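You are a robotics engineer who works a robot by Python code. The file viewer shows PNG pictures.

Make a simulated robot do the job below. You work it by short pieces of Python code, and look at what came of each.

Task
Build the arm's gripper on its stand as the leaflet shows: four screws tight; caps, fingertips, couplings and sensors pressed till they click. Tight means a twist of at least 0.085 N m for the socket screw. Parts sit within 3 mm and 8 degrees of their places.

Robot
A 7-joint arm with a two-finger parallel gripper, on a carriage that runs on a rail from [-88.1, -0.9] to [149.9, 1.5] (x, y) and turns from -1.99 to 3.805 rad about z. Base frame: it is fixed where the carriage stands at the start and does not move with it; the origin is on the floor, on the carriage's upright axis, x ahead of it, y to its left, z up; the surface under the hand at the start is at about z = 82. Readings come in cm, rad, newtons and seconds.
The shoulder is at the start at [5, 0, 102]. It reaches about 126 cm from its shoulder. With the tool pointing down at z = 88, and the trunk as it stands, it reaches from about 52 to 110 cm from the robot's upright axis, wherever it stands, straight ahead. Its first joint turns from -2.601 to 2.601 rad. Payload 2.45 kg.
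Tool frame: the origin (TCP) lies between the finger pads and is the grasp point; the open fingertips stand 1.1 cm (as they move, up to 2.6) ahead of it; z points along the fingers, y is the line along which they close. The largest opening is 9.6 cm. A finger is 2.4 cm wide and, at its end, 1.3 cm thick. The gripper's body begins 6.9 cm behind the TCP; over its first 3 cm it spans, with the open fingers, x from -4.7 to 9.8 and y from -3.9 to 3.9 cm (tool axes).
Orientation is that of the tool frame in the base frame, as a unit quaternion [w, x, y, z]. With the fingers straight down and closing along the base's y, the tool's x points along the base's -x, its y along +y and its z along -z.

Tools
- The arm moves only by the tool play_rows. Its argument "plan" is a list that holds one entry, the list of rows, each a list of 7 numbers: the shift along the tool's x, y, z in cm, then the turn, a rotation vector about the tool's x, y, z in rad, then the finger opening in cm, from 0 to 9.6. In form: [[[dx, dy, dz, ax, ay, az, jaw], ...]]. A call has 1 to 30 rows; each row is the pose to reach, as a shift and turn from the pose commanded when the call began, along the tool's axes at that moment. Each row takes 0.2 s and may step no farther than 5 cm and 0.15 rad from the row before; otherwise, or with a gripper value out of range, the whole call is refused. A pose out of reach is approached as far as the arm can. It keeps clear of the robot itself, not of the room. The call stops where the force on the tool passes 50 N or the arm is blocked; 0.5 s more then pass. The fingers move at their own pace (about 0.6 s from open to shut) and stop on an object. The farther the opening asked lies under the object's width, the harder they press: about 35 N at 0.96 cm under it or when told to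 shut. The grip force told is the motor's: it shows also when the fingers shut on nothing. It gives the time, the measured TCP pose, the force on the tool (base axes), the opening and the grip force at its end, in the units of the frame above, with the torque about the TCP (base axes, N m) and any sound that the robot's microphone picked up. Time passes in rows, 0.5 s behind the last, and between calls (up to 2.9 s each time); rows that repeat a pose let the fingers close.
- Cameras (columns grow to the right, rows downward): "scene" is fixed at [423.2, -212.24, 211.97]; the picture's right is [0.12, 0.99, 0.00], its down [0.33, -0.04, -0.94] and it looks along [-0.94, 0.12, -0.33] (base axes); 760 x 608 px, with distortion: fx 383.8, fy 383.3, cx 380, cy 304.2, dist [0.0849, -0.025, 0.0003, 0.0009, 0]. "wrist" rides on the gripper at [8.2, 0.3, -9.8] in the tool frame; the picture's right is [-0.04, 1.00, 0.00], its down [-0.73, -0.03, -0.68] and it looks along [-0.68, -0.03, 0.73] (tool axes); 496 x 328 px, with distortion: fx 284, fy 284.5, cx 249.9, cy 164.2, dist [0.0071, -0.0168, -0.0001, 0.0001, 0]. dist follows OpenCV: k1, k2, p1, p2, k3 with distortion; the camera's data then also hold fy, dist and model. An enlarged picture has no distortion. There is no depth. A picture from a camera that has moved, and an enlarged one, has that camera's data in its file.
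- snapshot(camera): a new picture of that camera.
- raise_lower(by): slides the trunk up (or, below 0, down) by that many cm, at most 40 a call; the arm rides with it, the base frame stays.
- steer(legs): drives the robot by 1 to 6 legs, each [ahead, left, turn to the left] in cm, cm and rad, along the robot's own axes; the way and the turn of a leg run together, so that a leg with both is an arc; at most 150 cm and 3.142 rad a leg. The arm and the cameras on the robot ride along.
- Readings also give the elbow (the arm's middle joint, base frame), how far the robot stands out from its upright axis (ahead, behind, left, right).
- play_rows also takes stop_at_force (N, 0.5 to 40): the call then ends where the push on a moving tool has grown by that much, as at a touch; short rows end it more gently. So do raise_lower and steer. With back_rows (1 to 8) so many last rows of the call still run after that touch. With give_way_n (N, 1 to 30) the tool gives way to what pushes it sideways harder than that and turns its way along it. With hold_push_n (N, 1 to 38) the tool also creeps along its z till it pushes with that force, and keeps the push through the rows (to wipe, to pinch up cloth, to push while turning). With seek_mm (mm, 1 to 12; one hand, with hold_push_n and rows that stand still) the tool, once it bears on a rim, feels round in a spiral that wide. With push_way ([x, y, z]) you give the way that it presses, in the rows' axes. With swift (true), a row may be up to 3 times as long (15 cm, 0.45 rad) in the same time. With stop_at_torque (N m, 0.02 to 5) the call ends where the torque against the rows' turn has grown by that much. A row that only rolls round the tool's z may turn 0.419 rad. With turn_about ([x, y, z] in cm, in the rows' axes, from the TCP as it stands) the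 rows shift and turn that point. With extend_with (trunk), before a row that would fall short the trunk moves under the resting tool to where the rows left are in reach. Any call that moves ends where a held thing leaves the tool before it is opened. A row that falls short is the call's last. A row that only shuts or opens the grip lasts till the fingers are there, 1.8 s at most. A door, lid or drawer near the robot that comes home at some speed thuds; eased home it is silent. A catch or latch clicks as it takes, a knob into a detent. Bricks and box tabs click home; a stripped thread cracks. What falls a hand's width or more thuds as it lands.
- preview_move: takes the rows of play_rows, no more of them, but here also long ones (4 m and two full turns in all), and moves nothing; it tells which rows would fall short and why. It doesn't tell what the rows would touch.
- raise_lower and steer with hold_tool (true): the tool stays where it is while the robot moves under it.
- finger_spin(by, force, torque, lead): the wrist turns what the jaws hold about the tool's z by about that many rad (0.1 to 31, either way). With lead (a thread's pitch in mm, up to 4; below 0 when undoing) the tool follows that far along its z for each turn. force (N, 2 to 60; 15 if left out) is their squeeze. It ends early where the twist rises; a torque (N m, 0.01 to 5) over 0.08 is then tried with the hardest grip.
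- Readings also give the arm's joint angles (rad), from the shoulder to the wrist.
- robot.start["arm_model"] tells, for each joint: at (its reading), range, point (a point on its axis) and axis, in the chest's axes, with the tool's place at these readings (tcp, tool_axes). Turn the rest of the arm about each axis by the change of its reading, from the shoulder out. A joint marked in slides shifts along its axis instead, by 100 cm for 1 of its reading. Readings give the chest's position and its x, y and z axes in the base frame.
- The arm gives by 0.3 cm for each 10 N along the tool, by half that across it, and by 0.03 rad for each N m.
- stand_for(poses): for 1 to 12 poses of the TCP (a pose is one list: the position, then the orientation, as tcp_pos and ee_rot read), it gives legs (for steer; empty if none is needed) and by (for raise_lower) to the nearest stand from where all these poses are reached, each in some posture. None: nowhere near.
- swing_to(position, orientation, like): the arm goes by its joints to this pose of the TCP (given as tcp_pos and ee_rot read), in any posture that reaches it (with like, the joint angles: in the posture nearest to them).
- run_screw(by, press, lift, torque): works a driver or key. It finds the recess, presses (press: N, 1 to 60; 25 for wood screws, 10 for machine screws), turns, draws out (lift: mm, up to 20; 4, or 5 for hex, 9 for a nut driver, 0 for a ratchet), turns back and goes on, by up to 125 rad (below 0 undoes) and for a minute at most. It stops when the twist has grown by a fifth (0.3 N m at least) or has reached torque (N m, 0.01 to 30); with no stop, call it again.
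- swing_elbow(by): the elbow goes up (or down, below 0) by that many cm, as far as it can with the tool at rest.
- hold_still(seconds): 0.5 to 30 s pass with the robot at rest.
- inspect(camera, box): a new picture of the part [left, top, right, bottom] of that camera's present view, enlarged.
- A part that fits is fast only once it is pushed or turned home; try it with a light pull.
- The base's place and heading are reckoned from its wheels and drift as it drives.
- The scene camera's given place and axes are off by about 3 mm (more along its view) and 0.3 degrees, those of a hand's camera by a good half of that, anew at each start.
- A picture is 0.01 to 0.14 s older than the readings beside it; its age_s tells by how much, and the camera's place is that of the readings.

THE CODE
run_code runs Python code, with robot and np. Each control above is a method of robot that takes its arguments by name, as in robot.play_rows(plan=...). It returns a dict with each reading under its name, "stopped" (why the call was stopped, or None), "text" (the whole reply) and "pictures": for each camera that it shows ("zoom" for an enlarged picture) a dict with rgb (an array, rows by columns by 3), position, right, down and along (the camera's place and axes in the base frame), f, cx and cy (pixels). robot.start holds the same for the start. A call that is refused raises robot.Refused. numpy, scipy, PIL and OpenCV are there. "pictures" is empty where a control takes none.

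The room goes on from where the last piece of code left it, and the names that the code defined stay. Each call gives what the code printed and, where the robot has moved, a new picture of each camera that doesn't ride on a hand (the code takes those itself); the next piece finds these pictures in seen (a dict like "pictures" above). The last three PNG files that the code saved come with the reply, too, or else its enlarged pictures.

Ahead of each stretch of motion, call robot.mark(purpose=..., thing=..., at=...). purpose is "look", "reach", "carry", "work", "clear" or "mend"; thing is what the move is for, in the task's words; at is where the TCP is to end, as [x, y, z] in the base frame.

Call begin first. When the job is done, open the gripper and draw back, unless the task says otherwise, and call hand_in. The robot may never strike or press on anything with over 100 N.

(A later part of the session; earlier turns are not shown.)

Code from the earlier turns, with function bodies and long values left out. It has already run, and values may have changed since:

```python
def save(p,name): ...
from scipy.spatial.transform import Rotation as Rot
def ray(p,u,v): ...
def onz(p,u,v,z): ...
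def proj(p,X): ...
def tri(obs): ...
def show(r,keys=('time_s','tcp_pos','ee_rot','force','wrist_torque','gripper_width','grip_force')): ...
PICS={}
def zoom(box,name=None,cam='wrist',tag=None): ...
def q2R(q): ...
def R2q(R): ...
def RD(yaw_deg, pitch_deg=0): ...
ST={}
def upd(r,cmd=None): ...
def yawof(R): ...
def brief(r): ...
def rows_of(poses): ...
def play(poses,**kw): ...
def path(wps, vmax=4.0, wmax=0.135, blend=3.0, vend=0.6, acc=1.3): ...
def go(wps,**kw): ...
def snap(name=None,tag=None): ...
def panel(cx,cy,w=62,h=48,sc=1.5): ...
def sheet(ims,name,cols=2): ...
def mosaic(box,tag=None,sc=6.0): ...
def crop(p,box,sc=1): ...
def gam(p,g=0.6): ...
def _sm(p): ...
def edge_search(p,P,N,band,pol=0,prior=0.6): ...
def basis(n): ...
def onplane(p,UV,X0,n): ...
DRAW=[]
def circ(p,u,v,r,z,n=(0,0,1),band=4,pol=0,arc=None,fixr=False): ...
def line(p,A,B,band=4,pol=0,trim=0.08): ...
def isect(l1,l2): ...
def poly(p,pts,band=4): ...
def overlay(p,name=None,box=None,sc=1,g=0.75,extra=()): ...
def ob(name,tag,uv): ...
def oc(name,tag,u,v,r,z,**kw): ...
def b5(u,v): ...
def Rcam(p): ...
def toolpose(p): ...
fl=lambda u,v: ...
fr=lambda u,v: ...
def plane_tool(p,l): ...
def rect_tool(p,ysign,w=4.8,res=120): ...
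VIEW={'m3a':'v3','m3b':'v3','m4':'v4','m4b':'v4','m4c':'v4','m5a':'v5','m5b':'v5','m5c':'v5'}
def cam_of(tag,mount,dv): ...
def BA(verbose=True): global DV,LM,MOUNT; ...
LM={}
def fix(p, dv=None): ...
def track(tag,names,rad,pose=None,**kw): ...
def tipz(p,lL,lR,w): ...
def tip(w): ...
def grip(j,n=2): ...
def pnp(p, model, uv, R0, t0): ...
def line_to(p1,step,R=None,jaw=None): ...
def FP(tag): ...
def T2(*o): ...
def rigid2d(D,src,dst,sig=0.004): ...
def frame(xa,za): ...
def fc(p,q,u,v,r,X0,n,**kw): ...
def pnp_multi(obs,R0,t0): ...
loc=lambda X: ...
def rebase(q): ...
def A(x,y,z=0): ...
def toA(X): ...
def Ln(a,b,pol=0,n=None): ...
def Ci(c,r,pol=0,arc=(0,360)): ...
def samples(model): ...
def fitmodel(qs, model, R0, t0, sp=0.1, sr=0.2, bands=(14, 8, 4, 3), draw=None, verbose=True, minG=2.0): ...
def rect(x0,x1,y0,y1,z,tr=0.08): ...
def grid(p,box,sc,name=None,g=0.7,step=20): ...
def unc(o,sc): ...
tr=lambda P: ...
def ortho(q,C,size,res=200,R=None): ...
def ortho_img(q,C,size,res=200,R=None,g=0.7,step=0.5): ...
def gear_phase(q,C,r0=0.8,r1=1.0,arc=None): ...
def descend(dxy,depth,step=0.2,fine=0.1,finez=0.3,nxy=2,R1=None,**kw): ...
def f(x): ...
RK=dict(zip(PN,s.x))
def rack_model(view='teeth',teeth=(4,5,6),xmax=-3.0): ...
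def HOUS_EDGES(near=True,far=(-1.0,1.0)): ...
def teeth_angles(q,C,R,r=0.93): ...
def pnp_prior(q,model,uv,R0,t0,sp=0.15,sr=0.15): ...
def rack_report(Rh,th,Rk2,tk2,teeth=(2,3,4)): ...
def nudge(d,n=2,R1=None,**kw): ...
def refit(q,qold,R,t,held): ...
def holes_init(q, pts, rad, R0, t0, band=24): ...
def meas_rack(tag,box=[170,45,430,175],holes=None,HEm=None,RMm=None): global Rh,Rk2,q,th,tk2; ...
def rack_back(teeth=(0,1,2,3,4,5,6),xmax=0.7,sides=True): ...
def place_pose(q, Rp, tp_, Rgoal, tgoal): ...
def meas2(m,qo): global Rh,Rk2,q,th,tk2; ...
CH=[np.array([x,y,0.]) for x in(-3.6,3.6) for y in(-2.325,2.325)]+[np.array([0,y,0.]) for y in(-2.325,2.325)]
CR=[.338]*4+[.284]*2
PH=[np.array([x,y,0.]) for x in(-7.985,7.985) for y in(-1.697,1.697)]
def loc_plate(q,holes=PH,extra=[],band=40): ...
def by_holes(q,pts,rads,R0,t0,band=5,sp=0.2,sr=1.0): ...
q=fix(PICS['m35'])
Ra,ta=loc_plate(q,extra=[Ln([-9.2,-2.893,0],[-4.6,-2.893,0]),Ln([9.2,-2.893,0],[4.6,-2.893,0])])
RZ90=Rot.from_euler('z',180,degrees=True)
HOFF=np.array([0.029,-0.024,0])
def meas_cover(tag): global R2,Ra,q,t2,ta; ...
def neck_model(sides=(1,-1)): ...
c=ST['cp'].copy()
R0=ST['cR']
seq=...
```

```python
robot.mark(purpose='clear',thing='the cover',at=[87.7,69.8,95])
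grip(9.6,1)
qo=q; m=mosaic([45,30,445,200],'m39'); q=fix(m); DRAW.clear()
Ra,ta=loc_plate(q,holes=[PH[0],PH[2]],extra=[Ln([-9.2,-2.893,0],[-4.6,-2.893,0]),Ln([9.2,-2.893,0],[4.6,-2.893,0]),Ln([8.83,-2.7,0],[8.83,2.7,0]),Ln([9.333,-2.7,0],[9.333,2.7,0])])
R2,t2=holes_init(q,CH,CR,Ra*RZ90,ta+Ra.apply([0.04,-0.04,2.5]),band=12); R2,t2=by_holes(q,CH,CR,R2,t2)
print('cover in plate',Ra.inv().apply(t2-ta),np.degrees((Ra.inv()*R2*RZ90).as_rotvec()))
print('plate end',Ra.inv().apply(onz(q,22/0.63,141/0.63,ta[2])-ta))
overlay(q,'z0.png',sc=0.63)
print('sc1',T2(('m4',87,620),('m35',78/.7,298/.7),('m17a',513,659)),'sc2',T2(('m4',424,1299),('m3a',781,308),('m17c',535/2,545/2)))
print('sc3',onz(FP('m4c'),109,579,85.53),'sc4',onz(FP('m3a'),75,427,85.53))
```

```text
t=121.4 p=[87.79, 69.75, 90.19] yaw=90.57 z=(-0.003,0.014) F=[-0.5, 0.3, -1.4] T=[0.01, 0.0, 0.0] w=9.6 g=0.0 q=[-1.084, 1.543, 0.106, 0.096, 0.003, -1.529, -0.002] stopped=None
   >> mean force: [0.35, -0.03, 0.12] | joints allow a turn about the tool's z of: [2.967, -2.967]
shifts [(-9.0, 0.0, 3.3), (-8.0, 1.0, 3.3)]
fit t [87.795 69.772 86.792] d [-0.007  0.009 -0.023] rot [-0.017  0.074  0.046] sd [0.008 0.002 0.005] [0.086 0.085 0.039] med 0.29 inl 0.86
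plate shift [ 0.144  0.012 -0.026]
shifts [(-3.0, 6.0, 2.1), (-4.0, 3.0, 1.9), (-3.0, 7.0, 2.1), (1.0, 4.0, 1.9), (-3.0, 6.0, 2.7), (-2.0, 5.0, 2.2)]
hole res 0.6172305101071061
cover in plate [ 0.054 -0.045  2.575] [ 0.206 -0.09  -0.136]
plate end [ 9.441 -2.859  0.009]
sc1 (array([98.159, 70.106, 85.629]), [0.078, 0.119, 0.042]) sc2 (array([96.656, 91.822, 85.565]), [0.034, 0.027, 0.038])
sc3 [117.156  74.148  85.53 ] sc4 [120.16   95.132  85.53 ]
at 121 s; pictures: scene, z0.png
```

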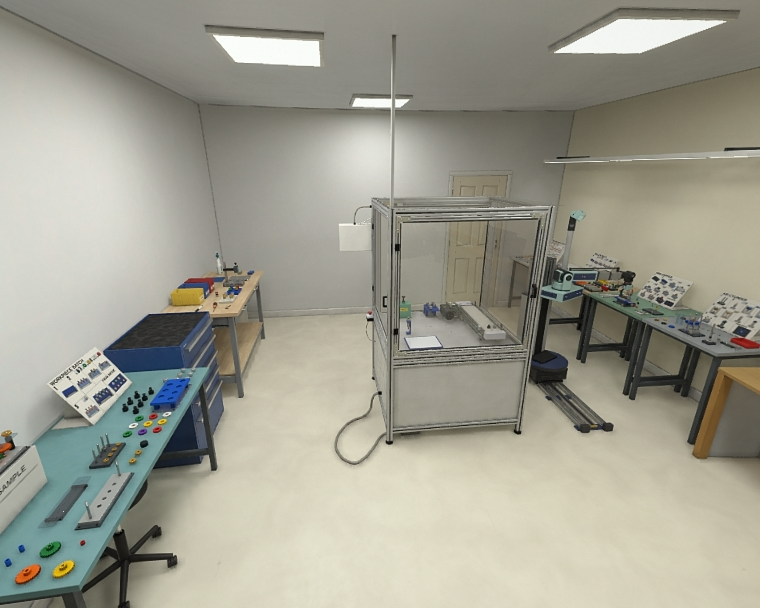

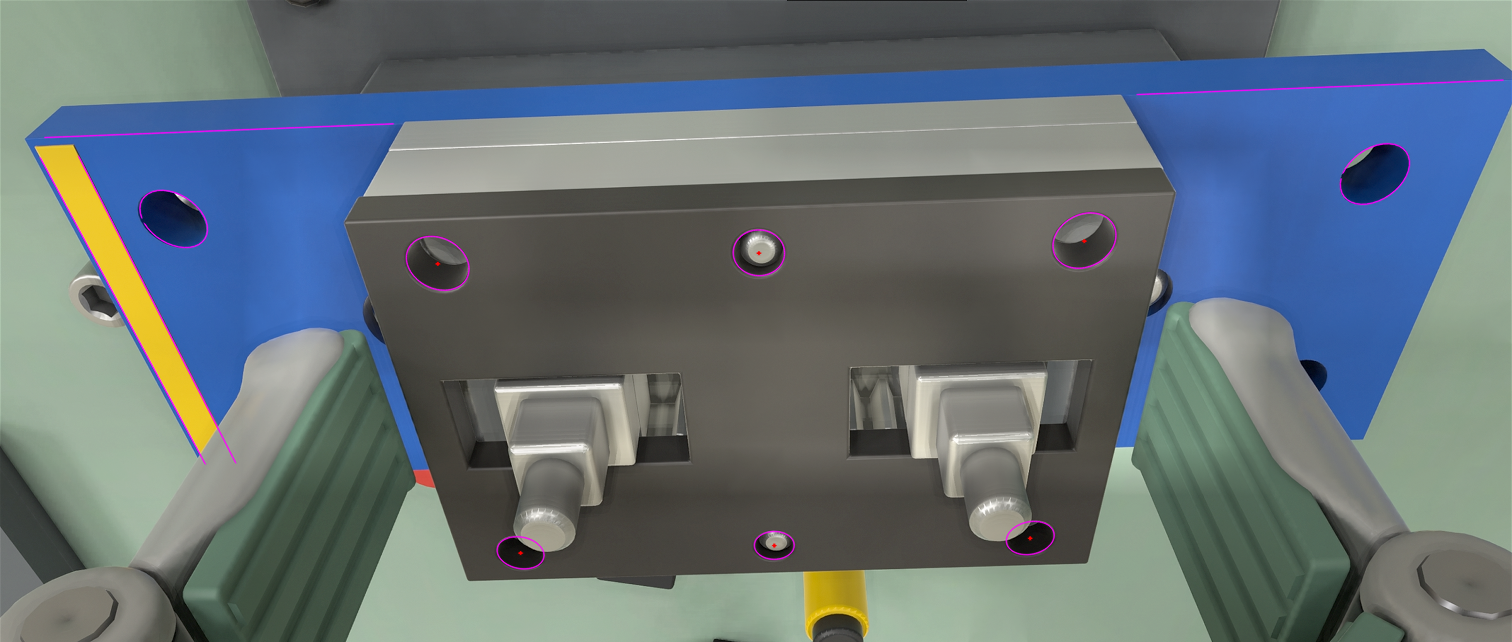

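```python
COFF=np.array([0.054,-0.045,0])
ST['cp']=np.array([87.70,69.73,90.2]); ST['cR']=q['tR']; p0=ST['cp'].copy()
S1=np.array([98.13,70.1,85.53])
robot.mark(purpose='reach',thing='the first screw',at=[98.6,70.1,87.55])
go([(p0+[0,0,5.2],RD(92),9.0),([98.65,70.1,95.4],RD(175),2.4),([98.65,70.1,90.6],RD(180.4),2.2)],blend=1.5)
snap('w0.png'); m=mosaic([150,40,350,230],'m40'); save(m,'z0.png')
```

```text
t=125.1 p=[98.77, 70.04, 90.79] yaw=-179.54 z=(-0.002,-0.008) F=[0.0, -0.1, -0.2] T=[-0.02, -0.01, 0.02] w=2.21 g=0.0 q=[-0.923, 1.55, 0.113, 0.105, 0.003, -1.557, -1.731] stopped=None
   >> joints allow a turn about the tool's z of: [4.712, -1.222]
at 125 s; pictures: scene, w0.png, z0.png
```

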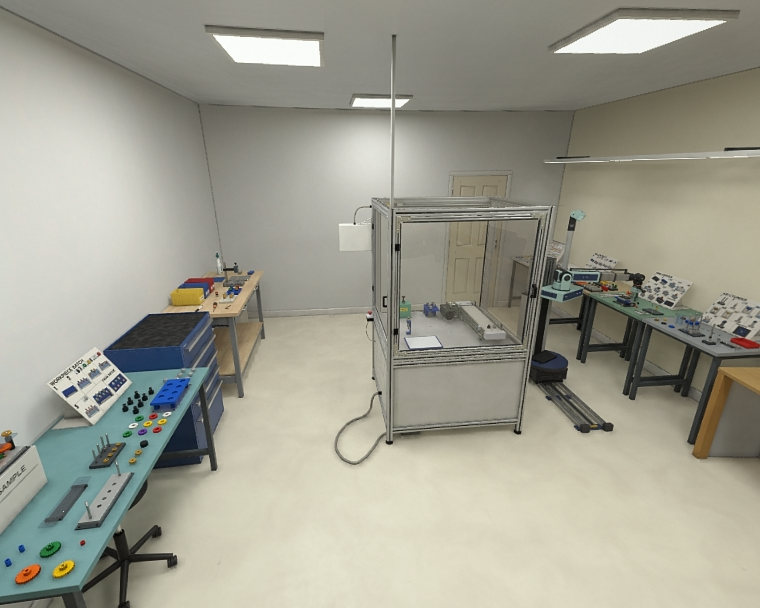

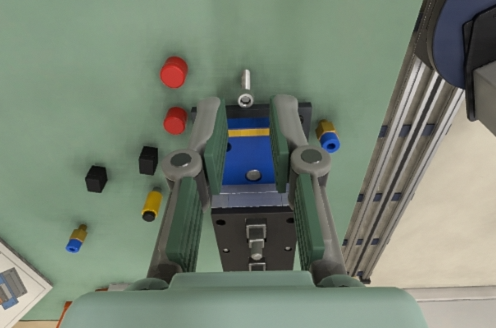

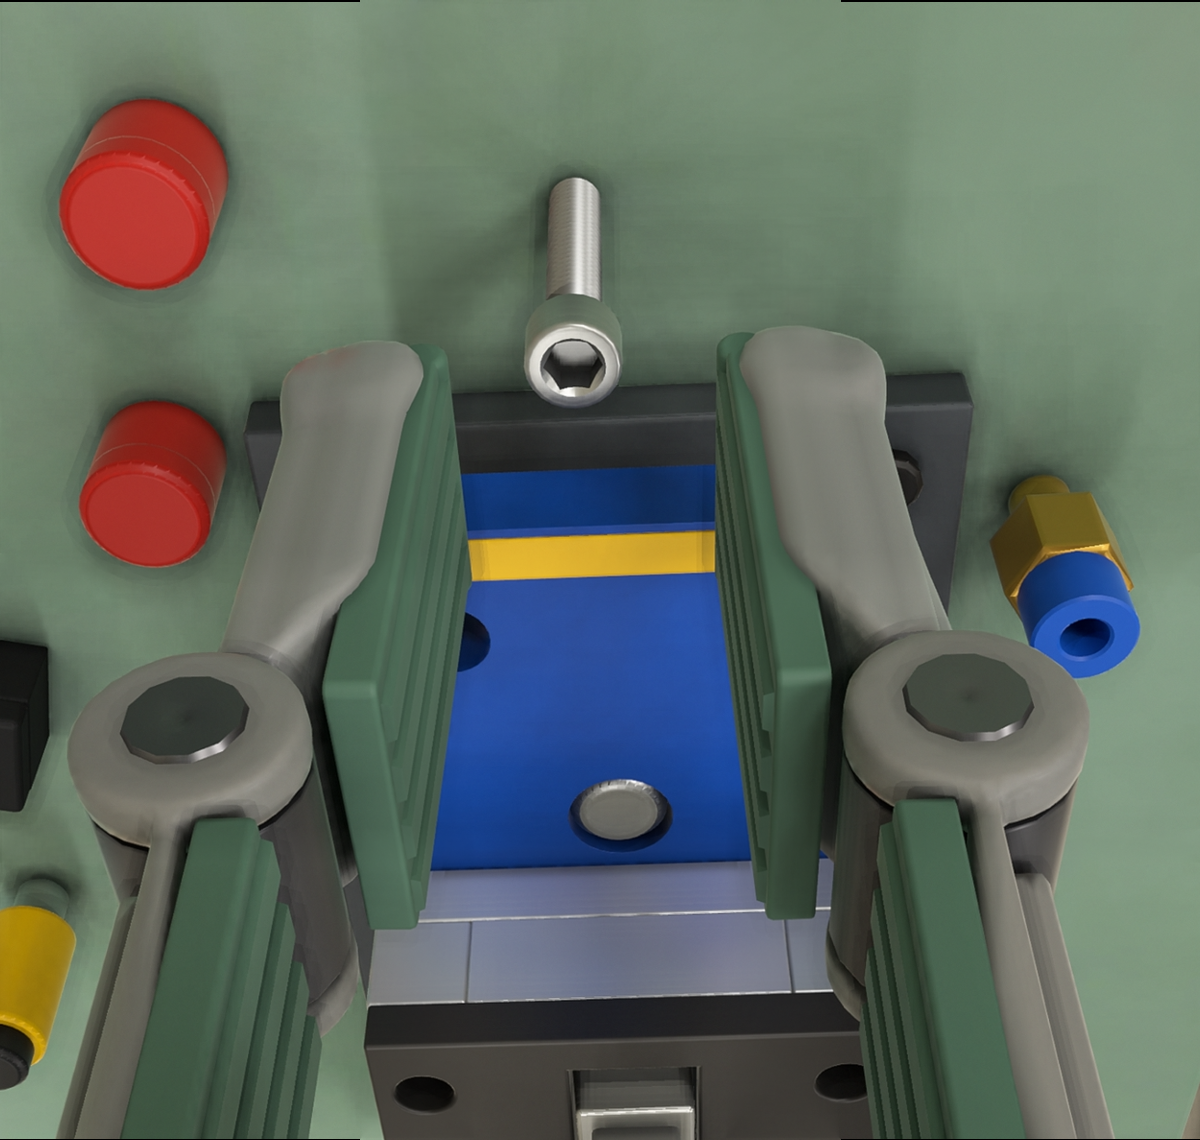

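```python
VIEW['m40']='v40'; m=PICS['m40']; q=fix(m); DRAW.clear()
for n,(u,v),r,z,kw in[('capB',(136,220),.78,83.25,dict(arc=(-20,200))),('capA',(146,517),.78,83.25,dict(arc=(-20,200))),('cpl2',(1084,636),.635,84.8,{}),('A_big',(621,816),.593,86.82,dict(arc=(-30,210)))]:
    c=circ(q,u,v,r,z,band=5,**kw); ob(n,'m40',c['uv']); print(n,c['C']-LM[n],c['r'],c['res'])
ob('B_pp','m40',(246,434)); ob('B_pm','m40',(974,404))
BA()
Ac=(LM['A_big']+LM['A_small'])/2; yawA=np.degrees(np.arctan2(*(LM['A_big']-LM['A_small'])[[1,0]])); RA=Rot.from_euler('z',yawA,degrees=True); print(Ac,yawA)
q=FP('m40')
for nme,(u,v),x in[('plate top',(600,865),4.46+.029),('seam',(600,917),4.46+.029),('housing top',(600,998),4.46+.04),('cover top',(600,1039),4.46+.054)]:
    print(nme,toA(onplane(q,[u,v],A(x,0,0),RA.apply([1,0,0]))[0]))
print('plate end',toA(onz(q,600,526,Ac[2])))
def cyl(q,R,t,r,z0,z1,sides=(1,-1),c=(0,0)):
    # silhouette lines of a cylinder along the model's z
    o=R.inv().apply(q['position']-t)-[c[0],c[1],0]; d=np.hypot(o[0],o[1]); a=np.arctan2(o[1],o[0]); b=np.arccos(r/d)
    return [Ln([c[0]+r*np.cos(a+s*b),c[1]+r*np.sin(a+s*b),z0],[c[0]+r*np.cos(a+s*b),c[1]+r*np.sin(a+s*b),z1]) for s in sides]
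def arcs(q,R,t,r,z,near,half=75,c=(0,0)):
    o=R.inv().apply(q['position']-t)-[c[0],c[1],0]; a=np.degrees(np.arctan2(o[1],o[0]))+(0 if near else 180)
    return [Ci([c[0],c[1],z],r,arc=(a-half,a+half))]
save(crop(m,[490,160,660,420],4),'z0.png')
c=circ(q,573,367,.32,85.53,band=3); print(c)
c=circ(q,573,361,.5,85.47,band=3,arc=(0,180)); print(c)
c=circ(q,574,333,.5,84.95,band=3,arc=(190,240),fixr=True); print(c)
c=circ(q,574,203,.3,81.98,band=3,arc=(190,350)); print(c)
print(q['tp'])
```

```text
capB [0.235 0.062 0.02 ] 0.7931667143995025 0.19681140530791763
capA [ 0.252  0.062 -0.014] 0.7918270764033313 0.29029058060291324
cpl2 [ 0.197  0.07  -0.019] 0.6450418585270996 0.10633962688964943
A_big [0.188 0.073 0.002] 0.5958673299044095 0.19800903734291217
m13b rms 0.09 {}
m17 rms 0.24 {}
m17a rms 0.62 {'B_pp': [-1.6, -0.7]}
m32 rms 0.10 {}
m3b rms 0.05 {}
m4 rms 0.46 {'S_small': [-1.5, 0.4], 'B_pm': [-0.3, -1.2], 'K1 0,0,h4': [1.3, 0.5]}
m40 rms 0.90 {'B_pp': [-2.8, -0.4]}
m4b rms 0.69 {'H_p1': [-0.0, 2.6], 'H_ax': [-0.0, 1.4]}
m5a rms 0.11 {}
m5b rms 0.62 {'S_small': [-0.7, 1.8], 'capA': [0.5, -1.7]}
m5c rms 0.68 {'H_ax': [-1.7, -1.1]}
m6 rms 0.09 {}
m7b rms 0.32 {}
m8 rms 0.25 {}
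m9 rms 0.65 {'H_p1': [-0.3, -1.9]}
m9c rms 0.31 {}
m9d rms 0.20 {}
mount [ 0.137  0.138 -0.05 ] [ 0.079 -0.158 -0.011] sd [0.039 0.025 0.083] [0.044 0.045 0.054]
v40 [-0.088 -0.037 -0.001] [0.019 0.014 0.014]
v5 [ 0.016 -0.01  -0.033] [-0.065  0.017 -0.031]
v6 [-0.036 -0.037 -0.081] [ 0.011 -0.001  0.04 ]
v7 [0.031 0.029 0.105] [ 0.053 -0.008  0.004]
v8 [0.029 0.056 0.016] [0.02  0.012 0.057]
v9 [ 0.036 -0.011  0.066] [ 0.009 -0.024 -0.012]
[87.713 69.776 86.857] 0.5129190812674116
plate top [4.489 0.267 0.009]
seam [4.489 0.271 0.821]
housing top [4.5   0.278 2.004]
cover top [4.514 0.281 2.57 ]
plate end [9.383 0.064 0.   ]
{'uv': array([572.503, 367.569]), 'r': np.float64(0.33069945453344435), 'C': array([98.093, 70.16 , 85.53 ]), 'res': 0.16933805908132943}
{'uv': array([572.554, 364.612]), 'r': np.float64(0.49433311029111876), 'C': array([98.091, 70.16 , 85.47 ]), 'res': 0.27807598378484244}
{'uv': array([573.279, 337.391]), 'r': 0.5, 'C': array([98.101, 70.155, 84.95 ]), 'res': 0.1120143763371695}
{'uv': array([574.535, 201.21 ]), 'r': np.float64(0.2899138473179408), 'C': array([98.166, 70.154, 81.98 ]), 'res': 0.09358548824273615}
[98.636 70.003 90.786]
at 125 s; pictures: z0.png
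```

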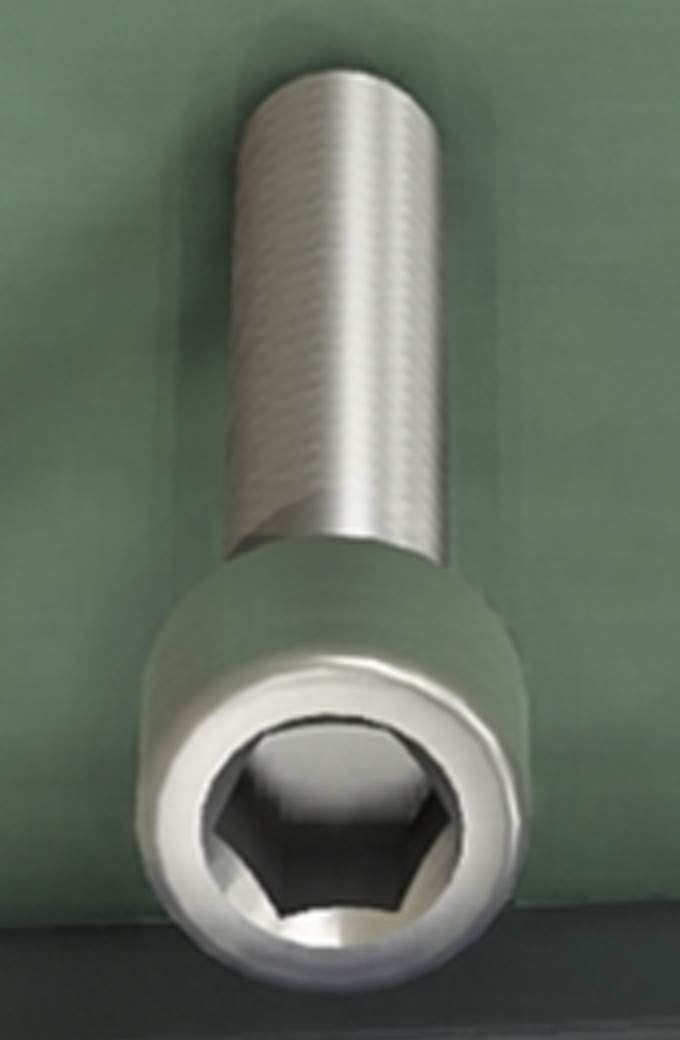

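```python
def screw_model(q,R,t,tipv=True,bot=True,shank=(-3.3,-1.3),sides=False):
    M=[Ci([0,0,0],.33)]+arcs(q,R,t,.495,-0.055,False,half=55)
    if bot: M+=arcs(q,R,t,.5,-0.58,True,half=60)[:0]+[Ci([0,0,-0.58],.5,arc=a) for a in _headarcs(q,R,t)]
    if shank: M+=cyl(q,R,t,.293,*shank)
    if tipv: M+=arcs(q,R,t,.29,-3.42,True,half=70)
    return M
def _headarcs(q,R,t):
    o=R.inv().apply(q['position']-t); a=np.degrees(np.arctan2(o[1],o[0])); return [(a-55,a+55)]
DRAW.clear(); I3=Rot.identity()
Rs,ts=fitmodel(q,screw_model(q,I3,np.array([98.095,70.16,85.54])),I3,np.array([98.095,70.16,85.54]),[0.1,0.1,0.02],0.05,bands=(4,3,3))
overlay(q,'z1.png',[490,160,660,420],3)
rebase(q)
T=np.array([98.56,ts[1],87.56])
r=go([(T,RD(180.5),2.0)],vmax=1.0,vend=0.3,stop_at_force=5)
m=mosaic([205,75,295,160],'m41'); q=fix(m); DRAW.clear()
c=circ(q,*proj(q,ts)[0],.33,ts[2],band=24); print(c); save(crop(m,[0,0,540,510],1.6),'z0.png')
```

```text
fit t [98.098 70.165 85.536] d [ 0.003  0.005 -0.004] rot [ 0.031  0.003 -0.   ] sd [0.011 0.003 0.019] [0.046 0.049 0.05 ] med 0.54 inl 0.80
t=126.9 p=[98.64, 70.33, 87.39] yaw=-179.54 z=(-0.002,0.002) F=[-0.7, -0.2, -0.4] T=[0.0, 0.0, 0.02] w=2.03 g=0.1 q=[-0.923, 1.501, 0.115, 0.106, 0.003, -1.499, -1.73] stopped=None
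   >> joints allow a turn about the tool's z of: [4.712, -1.222]
{'uv': array([271.964, 353.974]), 'r': np.float64(0.3309024588486315), 'C': array([98.132, 70.18 , 85.536]), 'res': 0.18602741537551087}
at 127 s; pictures: scene, z1.png, z0.png
```

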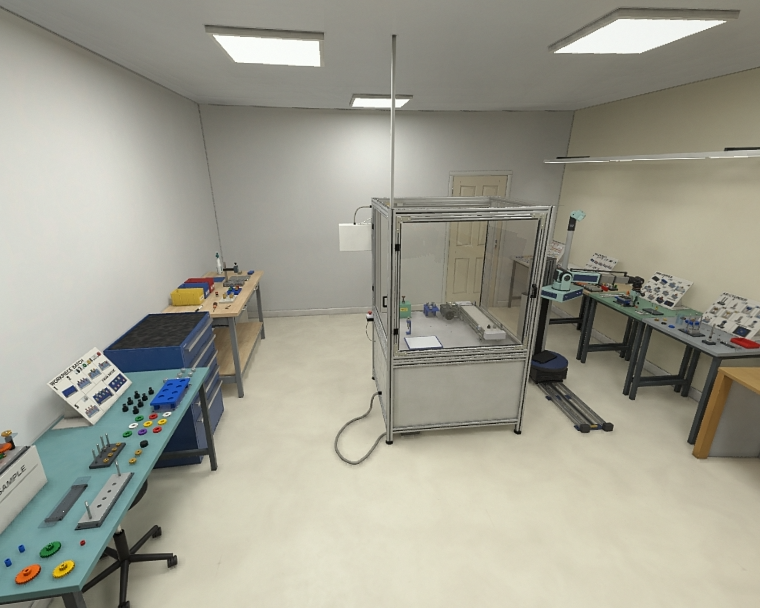

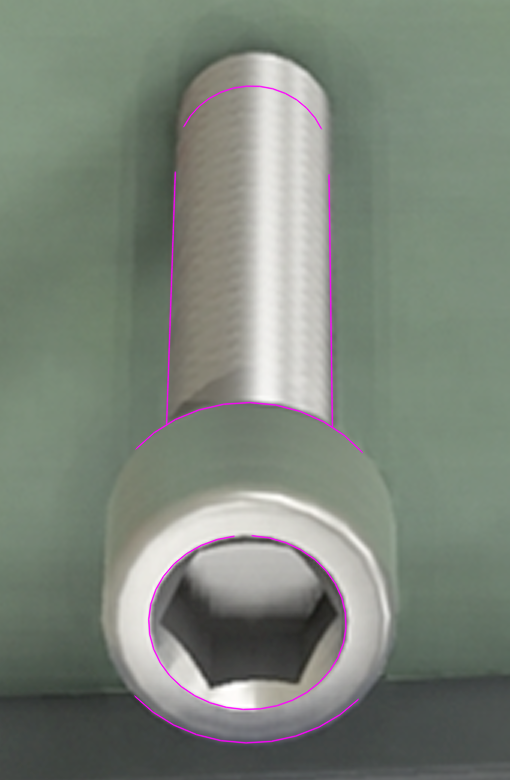

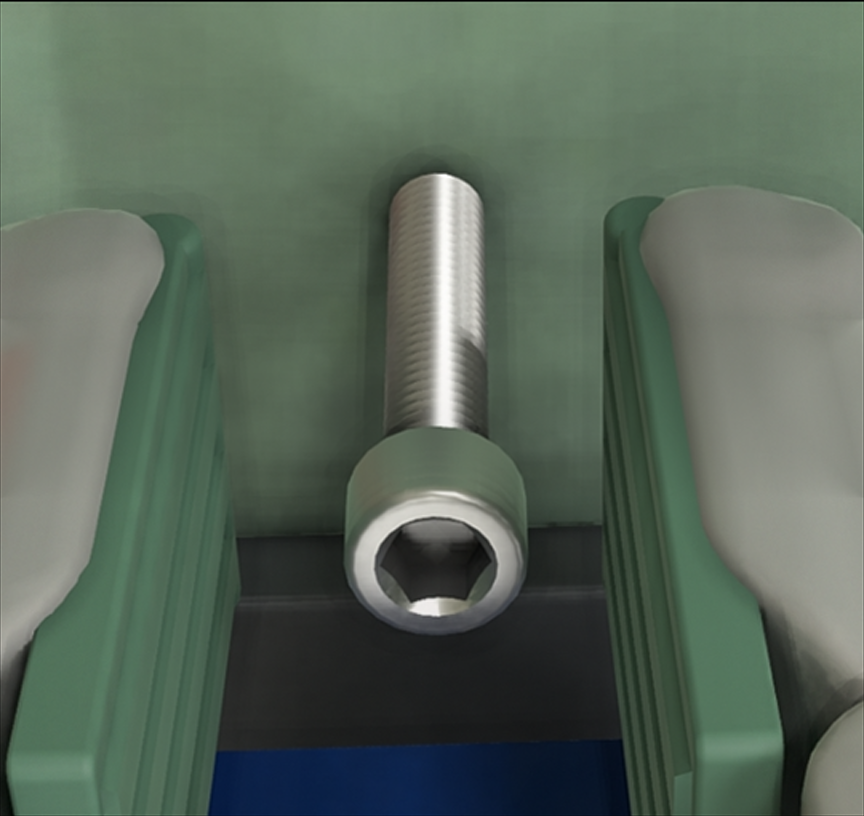

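```python
def screw_model(q,R,t,tipv=True,bot=True,shank=(-3.3,-1.3),L=None):
    L=L or SL
    M=[Ci([0,0,0],.33)]+arcs(q,R,t,.495,-0.055,False,half=55)
    if bot: M+=[Ci([0,0,-0.58],.5,arc=a) for a in _headarcs(q,R,t)]
    if shank: M+=cyl(q,R,t,.293,*shank)
    if tipv: M+=arcs(q,R,t,.29,-L,True,half=70)
    return M
SL=3.6
def tipz_of(q,t,uv):
    best=None
    for z in np.arange(3.2,4.1,0.02):
        o=q['position']-t; a=np.arctan2(o[1],o[0]); P=t+[.29*np.cos(a),.29*np.sin(a),-z]; e=np.linalg.norm(proj(q,P)[0]-uv)
        if best is None or e<best[0]: best=(round(e,1),round(z,2))
    return best
print(tipz_of(FP('m40'),ts,(574.5,177.5)))
t41=c['C']; print(tipz_of(q,t41,(440/1.6,173/1.6)))
q17=FP('m17c'); t2_=T2(('m4',424,1299),('m3a',781,308),('m17c',535/2,545/2))[0]; c2=circ(q17,535/2,545/2,.33,t2_[2],band=4); print(c2, tipz_of(q17,c2['C'],(224/2,137/2)))
print('in tool',q['tR'].inv().apply(t41-q['tp']))
```

```text
(np.float64(0.4), np.float64(3.7))
(np.float64(2.2), np.float64(3.7))
{'uv': array([266.185, 272.556]), 'r': np.float64(0.3270923985254435), 'C': array([96.762, 91.868, 85.574]), 'res': 0.10721008460516655} (np.float64(1.2), np.float64(3.68))
in tool [-0.505  0.102  1.949]
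at 127 s; pictures: none, as the robot has not moved
```

```python
SL=3.69; ZC=2.555
grip(0.3,1)
robot.mark(purpose='carry',thing='the first screw into its hole',at=list(A(3.6,-2.325,5.65)))
def hole(sx,sy): return A(sx*3.6+COFF[0],sy*2.325+COFF[1],ZC)
Y=153; T=hole(1,-1)+[0,0,0.55+SL]-RD(Y).apply([-0.505,0,1.95]); p0=ST['cp'].copy()
go([(p0+[0,0,9.2],RD(178),0.3),(T+[0,0,0.9],RD(Y),0.3),(T,RD(Y),0.3)],blend=1.2)
snap('w0.png'); m=mosaic([150,20,350,160],'m42'); save(gam(m,0.7),'z0.png')
```

```text
t=127.7 p=[98.62, 70.38, 87.31] yaw=-179.66 z=(0.006,0.002) F=[0.2, -0.1, 0.2] T=[0.01, -0.02, -0.01] w=1.0 g=19.9 q=[-0.927, 1.501, 0.113, 0.105, -0.005, -1.499, -1.726] stopped=None
   >> mean force: [0.05, -0.02, 0.56] | joints allow a turn about the tool's z of: [4.712, -1.222]
t=130.0 p=[91.9, 67.12, 95.36] yaw=152.93 z=(-0.001,0.004) F=[-0.1, 0.0, 0.0] T=[0.01, -0.01, 0.01] w=0.94 g=19.9 q=[-1.021, 1.621, 0.094, 0.086, 0.002, -1.616, -1.154] stopped=None
   >> joints allow a turn about the tool's z of: [4.014, -1.745]
at 130 s; pictures: scene, w0.png, z0.png
```

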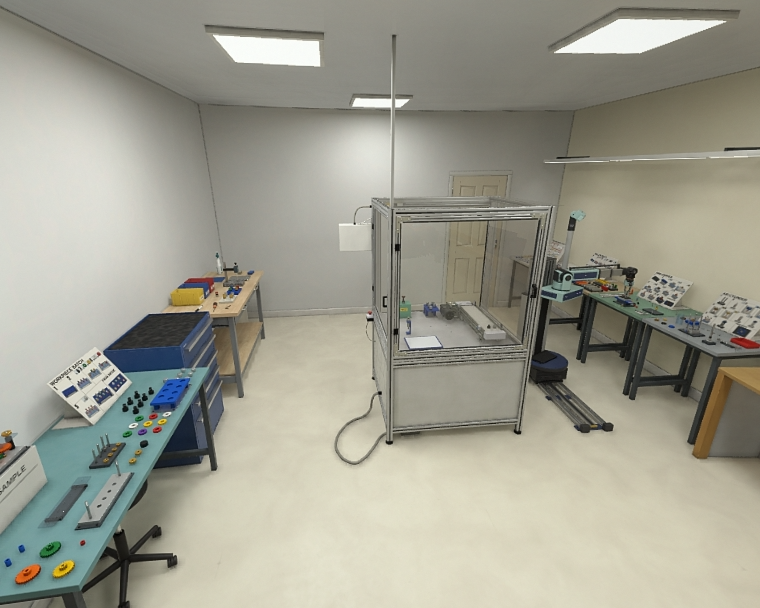

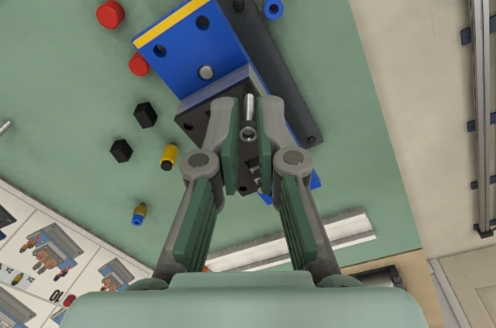

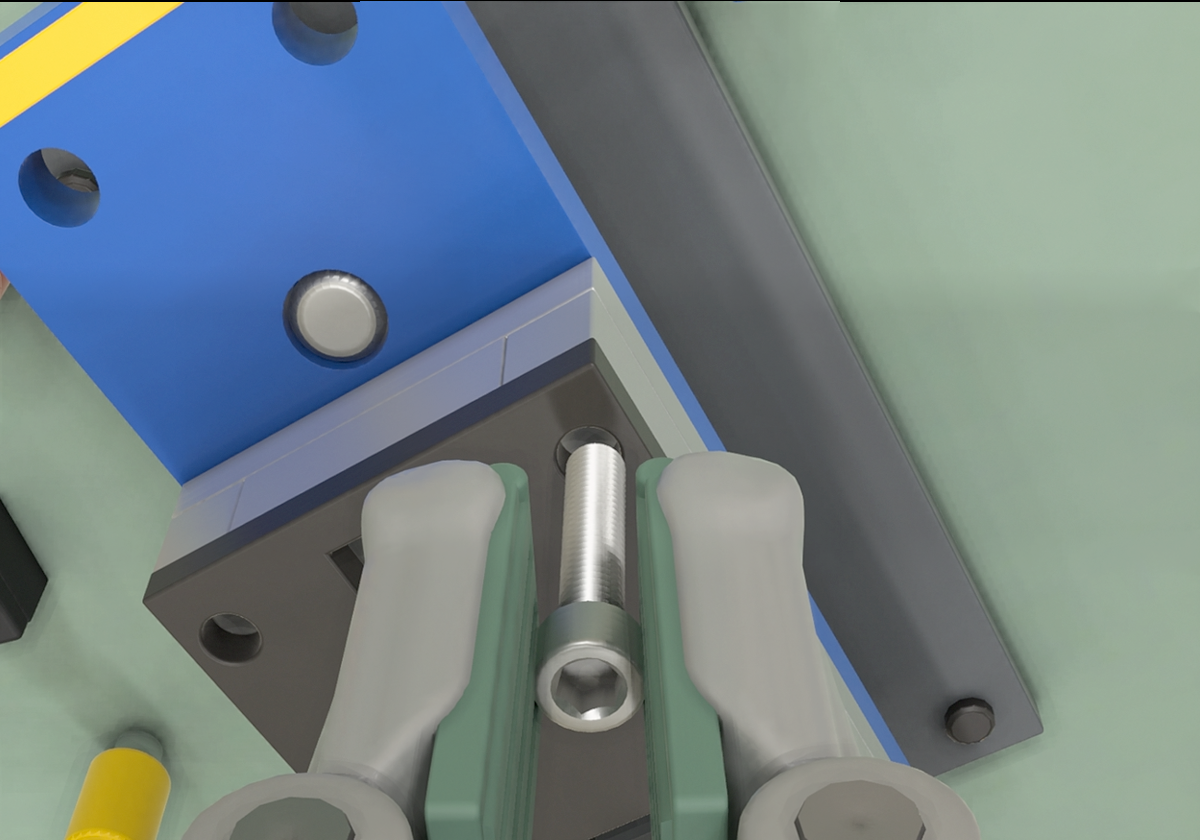

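```python
def loc_asm(q,feats,band=36,extra=[]):
    # feats: list of (point in assembly frame, radius[, arc])
    full=[f for f in feats if len(f)==2]
    R,t=holes_init(q,[np.array(f[0],float) for f in full],[f[1] for f in full],RA,Ac,band=band)
    R,t=fitmodel(q,[Ci(f[0],f[1],arc=(f[2] if len(f)>2 else (0,360))) for f in feats]+extra,R,t,0.1,0.1,bands=(5,3,3),verbose=True); print('asm shift',t-Ac); return R,t
def chole(sx,sy): return np.array([sx*3.6+COFF[0],sy*2.325+COFF[1],ZC])
def fit_screw(q,x0,z0,uv=None,sz=0.02):
    t0=q['tp']+q['tR'].apply([x0,0,z0])
    c=circ(q,*(proj(q,t0)[0] if uv is None else uv),.33,t0[2],band=14 if uv is None else 5); DRAW.pop(); print('socket r %.3f'%c['r'],q['tR'].inv().apply(c['C']-q['tp']))
    R=Rot.identity(); t=c['C']
    R,t=fitmodel(q,screw_model(q,R,t),R,t,[0.05,0.05,sz],[1.5,1.5,0.01],bands=(12,7,4,3))
    return R,t
q=fix(PICS['m42']); DRAW.clear()
Ra,ta=loc_asm(q,[((7.985,1.697,0),.424),((7.985,-1.697,0),.424),((5.291,0,0),.593),(chole(1,1),.338)])
Rs,ts=fit_screw(q,-0.5,1.95,uv=(588,689))
tipP=ts+Rs.apply([0,0,-SL]); hc=circ(q,*proj(q,ta+Ra.apply(chole(1,-1)))[0],.338,ta[2]+ZC,band=4,arc=(150,390),fixr=True)
print('hole',Ra.inv().apply(hc['C']-ta)-chole(1,-1),'tip-hole',tipP-hc['C'],'head-hole',ts-hc['C'],'tilt',np.degrees(Rs.as_rotvec()))
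overlay(q,'z0.png',[480,390,700,760],3)
```

```text
shifts [(-6.0, -6.0, 3.1), (-8.0, -6.0, 1.7), (-6.0, -7.0, 2.7), (-4.0, -6.0, 2.2)]
fit t [87.783 69.812 86.771] d [ 0.001  0.006 -0.006] rot [-0.036 -0.001 -0.039] sd [0.006 0.012 0.02 ] [0.092 0.09  0.062] med 0.42 inl 0.92
asm shift [ 0.07   0.036 -0.086]
socket r 0.334 [-0.553 -0.016  1.95 ]
fit t [91.438 67.421 93.309] d [ 0.015 -0.008  0.018] rot [-0.422  0.193 -0.   ] sd [0.012 0.008 0.018] [0.104 0.116 0.01 ] med 0.76 inl 0.84
hole [-0.017 -0.015 -0.005] tip-hole [-0.017 -0.072  0.293] head-hole [-0.004 -0.045  3.983] tilt [-0.422  0.193 -0.   ]
at 130 s; pictures: z0.png
```

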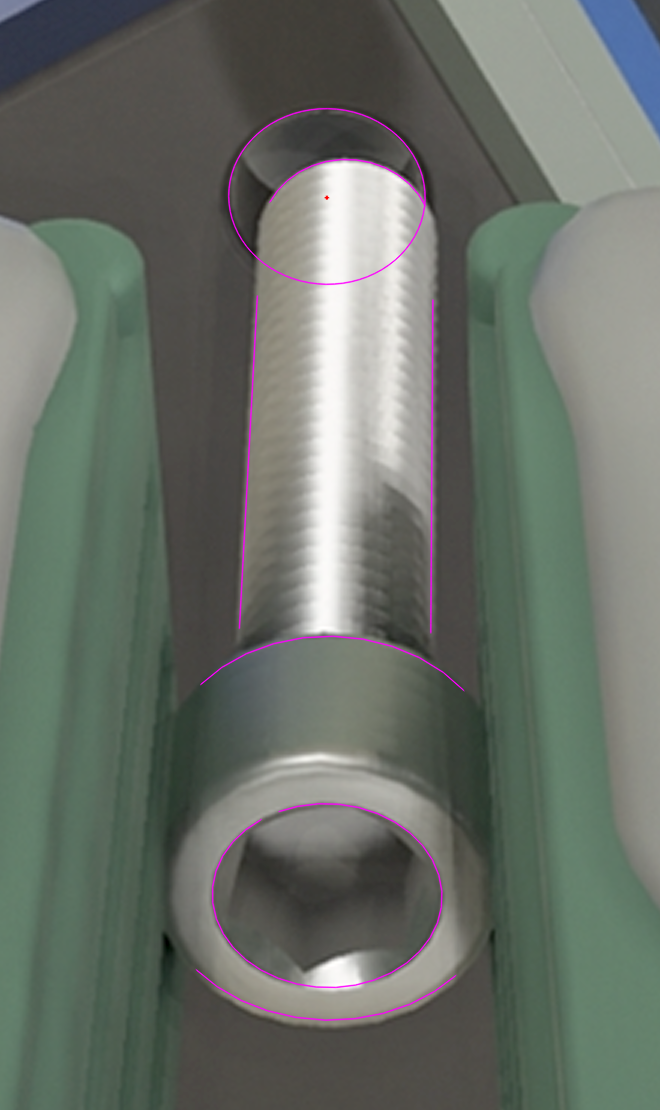

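```python
def insert(dxy,zs,**kw):
    c=ST['cp'].copy(); return play([(c+[dxy[0],dxy[1],-z],ST['cR'],ST['jaw']) for z in zs],**kw)
r=insert([0.01,0.09],[0.03,0.12,0.25,0.4,0.6,0.9,1.3,1.7,2.1,2.45,2.7,2.85,2.98,3.1],stop_at_force=4)
m=mosaic([140,20,350,170],'m43'); save(gam(m,0.7),'z0.png')
```

```text
t=133.4 p=[91.82, 67.35, 92.38] yaw=152.93 z=(-0.002,0.007) F=[-2.2, -1.4, 0.6] T=[-0.02, 0.06, 0.0] w=0.94 g=19.5 q=[-1.021, 1.574, 0.094, 0.087, 0.002, -1.567, -1.154] stopped=None
   >> joints allow a turn about the tool's z of: [4.014, -1.745]
at 133 s; pictures: scene, z0.png
```

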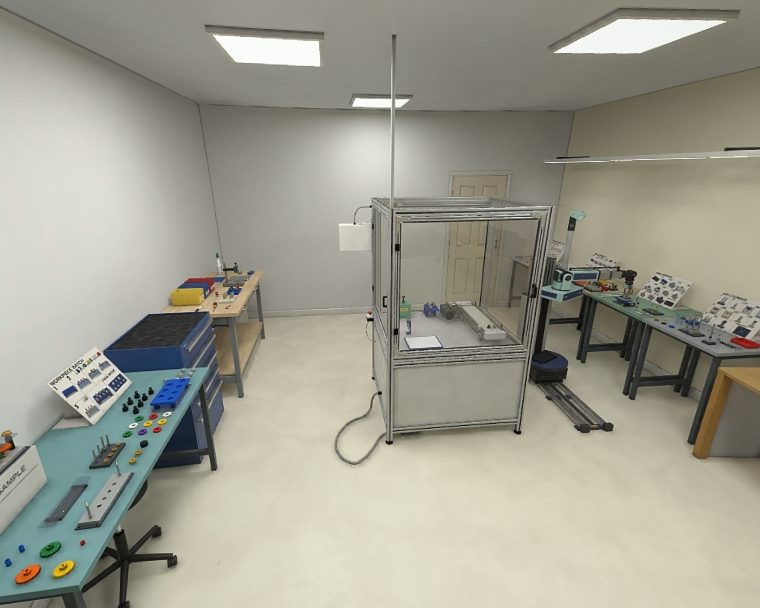

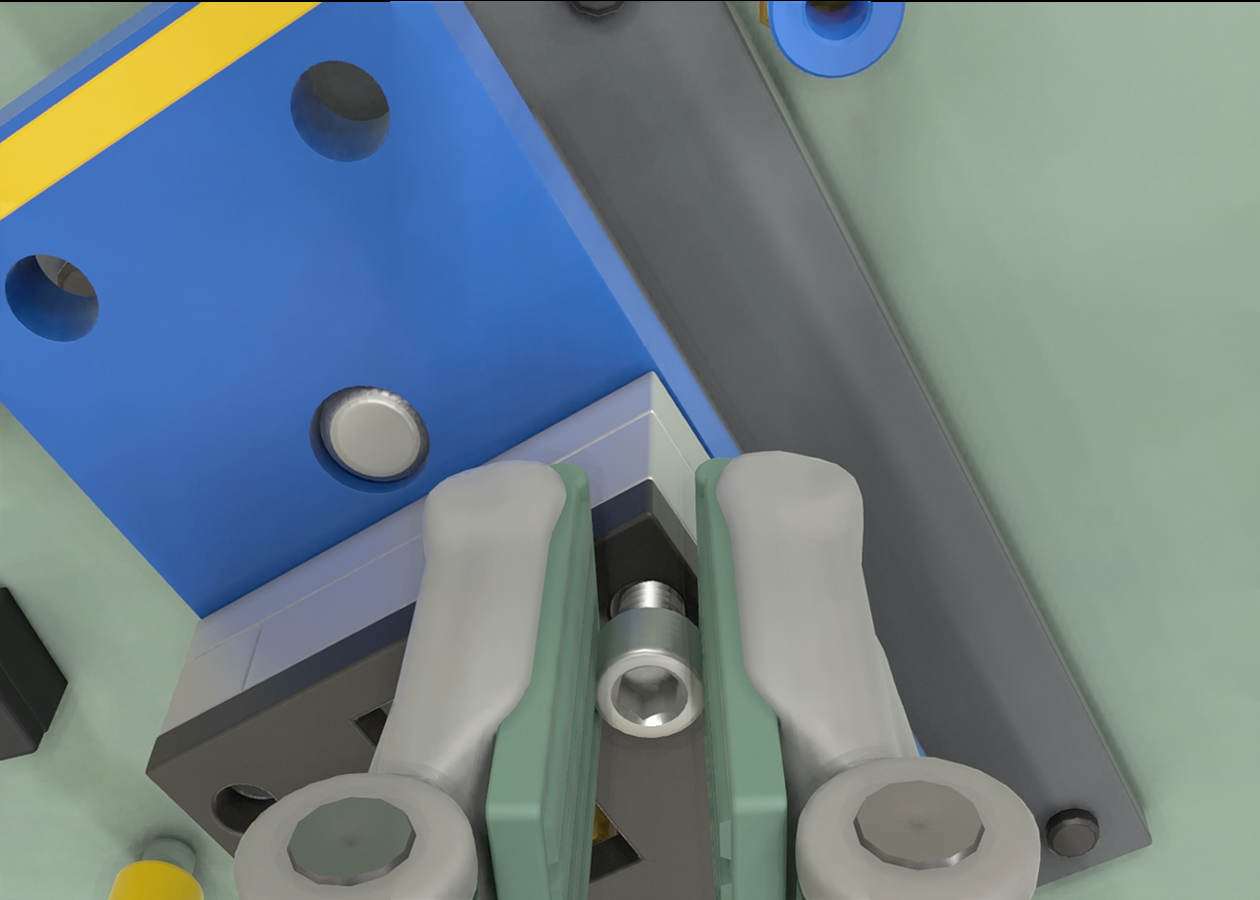

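```python
q=fix(PICS['m43']); DRAW.clear()
Ra,ta=loc_asm(q,[((7.985,1.697,0),.424),((7.985,-1.697,0),.424),((5.291,0,0),.593)],extra=[Ln([8.83,-1.0,0],[8.83,2,0]),Ln([4.8,2.893,0],[6.5,2.893,0]),Ln([4.8,-2.893,0],[8,-2.893,0])])
def head_state(q,Ra,ta,sx,sy,uv=None,h0=1.0):
    H=ta+Ra.apply(chole(sx,sy)); c=circ(q,*(proj(q,H+[0,0,h0])[0] if uv is None else uv),.33,H[2]+h0,band=14 if uv is None else 5)
    o,d=ray(q,*c['uv']); t=(H[:2]-o[:2])@d[:2]/(d[:2]@d[:2]); P=o+d*t
    r=c['r']*(o[2]-P[2])/(o[2]-H[2]-h0)
    print('head top over cover %.3f'%(P[2]-H[2]),'side miss',(P-H)[:2],'r %.3f'%r,'res %.2f'%c['res'],'head in tool',q['tR'].inv().apply(P-q['tp']),'tips over cover %.2f'%(q['tp'][2]-2.57-H[2]))
    return P
P=head_state(q,Ra,ta,1,-1,uv=(649,694))
c=circ(q,243,809,.338,ta[2]+ZC,band=5,arc=(150,330)); print('other hole',Ra.inv().apply(c['C']-ta)-chole(1,1))
for uv in[(650,513),(146,771)]: print('corner',Ra.inv().apply(onz(q,*uv,ta[2]+ZC)-ta))
for uv in[(653,373),(201,618)]: print('housing foot',Ra.inv().apply(onz(q,*uv,ta[2])-ta))
print(np.degrees((q['tR']*RD(153).inv()).as_rotvec()))
overlay(q,'z0.png',[540,440,780,780],3)
```

```text
shifts [(-16.0, 0.0, 3.0), (-19.0, -2.0, 2.6), (-15.0, -2.0, 2.4)]
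fit t [87.785 69.887 86.822] d [-0.008 -0.004 -0.01 ] rot [ 0.019 -0.021  0.066] sd [0.004 0.008 0.015] [0.089 0.088 0.054] med 0.25 inl 0.82
asm shift [ 0.072  0.111 -0.035]
head top over cover 1.308 side miss [0.023 0.039] r 0.323 res 0.14 head in tool [-0.395 -0.004  1.646] tips over cover 0.38
other hole [-0.077  0.123 -0.004]
corner [ 4.513 -2.816  2.554]
corner [4.471 2.924 2.55 ]
housing foot [ 4.502 -2.82  -0.001]
housing foot [ 4.474  2.886 -0.005]
[ 0.342  0.124 -0.091]
at 133 s; pictures: z0.png
```

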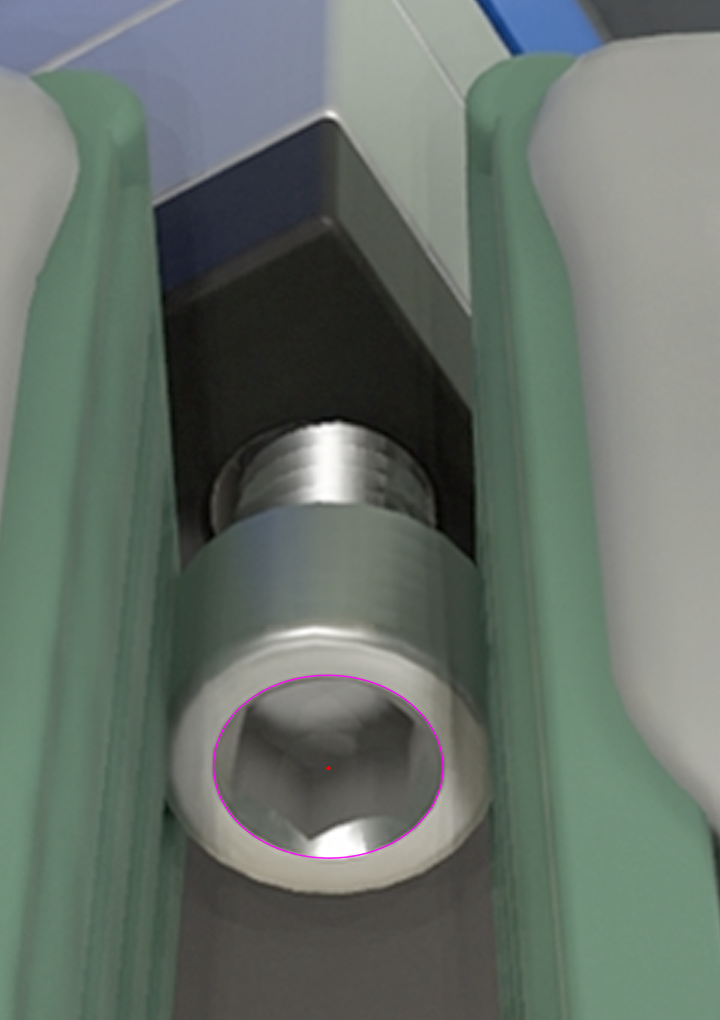

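```python
DRAW.clear()
CM=[Ci([3.6,2.325,0],.338,arc=(-50,110)),Ln([4.46,0.9,0],[4.46,2.7,0]),Ln([4.46,-2.8,0],[4.46,-2.3,0]),Ln([4.4,-2.885,0],[3.8,-2.885,0]),Ln([4.4,2.885,0],[3.2,2.885,0]),Ci([3.6,-2.325,0],.345,arc=(-100,45))]
Rv,tv=fitmodel(q,CM,Ra,ta+Ra.apply([0.03,0.05,ZC]),[0.1,0.1,0.01],[0.02,0.02,0.4],bands=(8,5,3,3)); print('cover',Ra.inv().apply(tv-ta),np.degrees((Ra.inv()*Rv).as_rotvec()))
H=tv+Rv.apply([3.6,-2.325,0])
for h0 in(1.0,1.3):
    t0=onz(q,649,694,H[2]+h0)
    Rs,ts=fitmodel(q,screw_model(q,I3,t0,tipv=False,shank=None)+cyl(q,I3,t0,.5,-.45,-.15)[:0],I3,t0,[0.2,0.2,0.3],[0.3,0.3,0.01],bands=(4,3,3)); print(ts-H,q['tR'].inv().apply(ts-q['tp']))
overlay(q,'z0.png',[120,440,780,860],2)
```

```text
fit t [87.808 69.925 89.387] d [-0.005 -0.011  0.01 ] rot [ 0.005 -0.003  0.107] sd [0.005 0.007 0.008] [0.02  0.02  0.072] med 0.56 inl 0.84
cover [0.025 0.039 2.565] [ 0.005 -0.003  0.107]
fit t [91.408 67.652 90.558] d [ 0.1   -0.058  0.171] rot [-0.055 -0.058 -0.   ] sd [0.043 0.025 0.064] [0.291 0.286 0.01 ] med 0.38 inl 1.00
[-0.035 -0.003  1.171] [-0.491 -0.009  1.774]
fit t [91.443 67.63  90.611] d [-0.064  0.036 -0.077] rot [-0.059 -0.068 -0.   ] sd [0.036 0.022 0.055] [0.291 0.286 0.01 ] med 0.45 inl 0.97
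[ 0.    -0.024  1.223] [-0.45  -0.006  1.721]
at 133 s; pictures: z0.png
```

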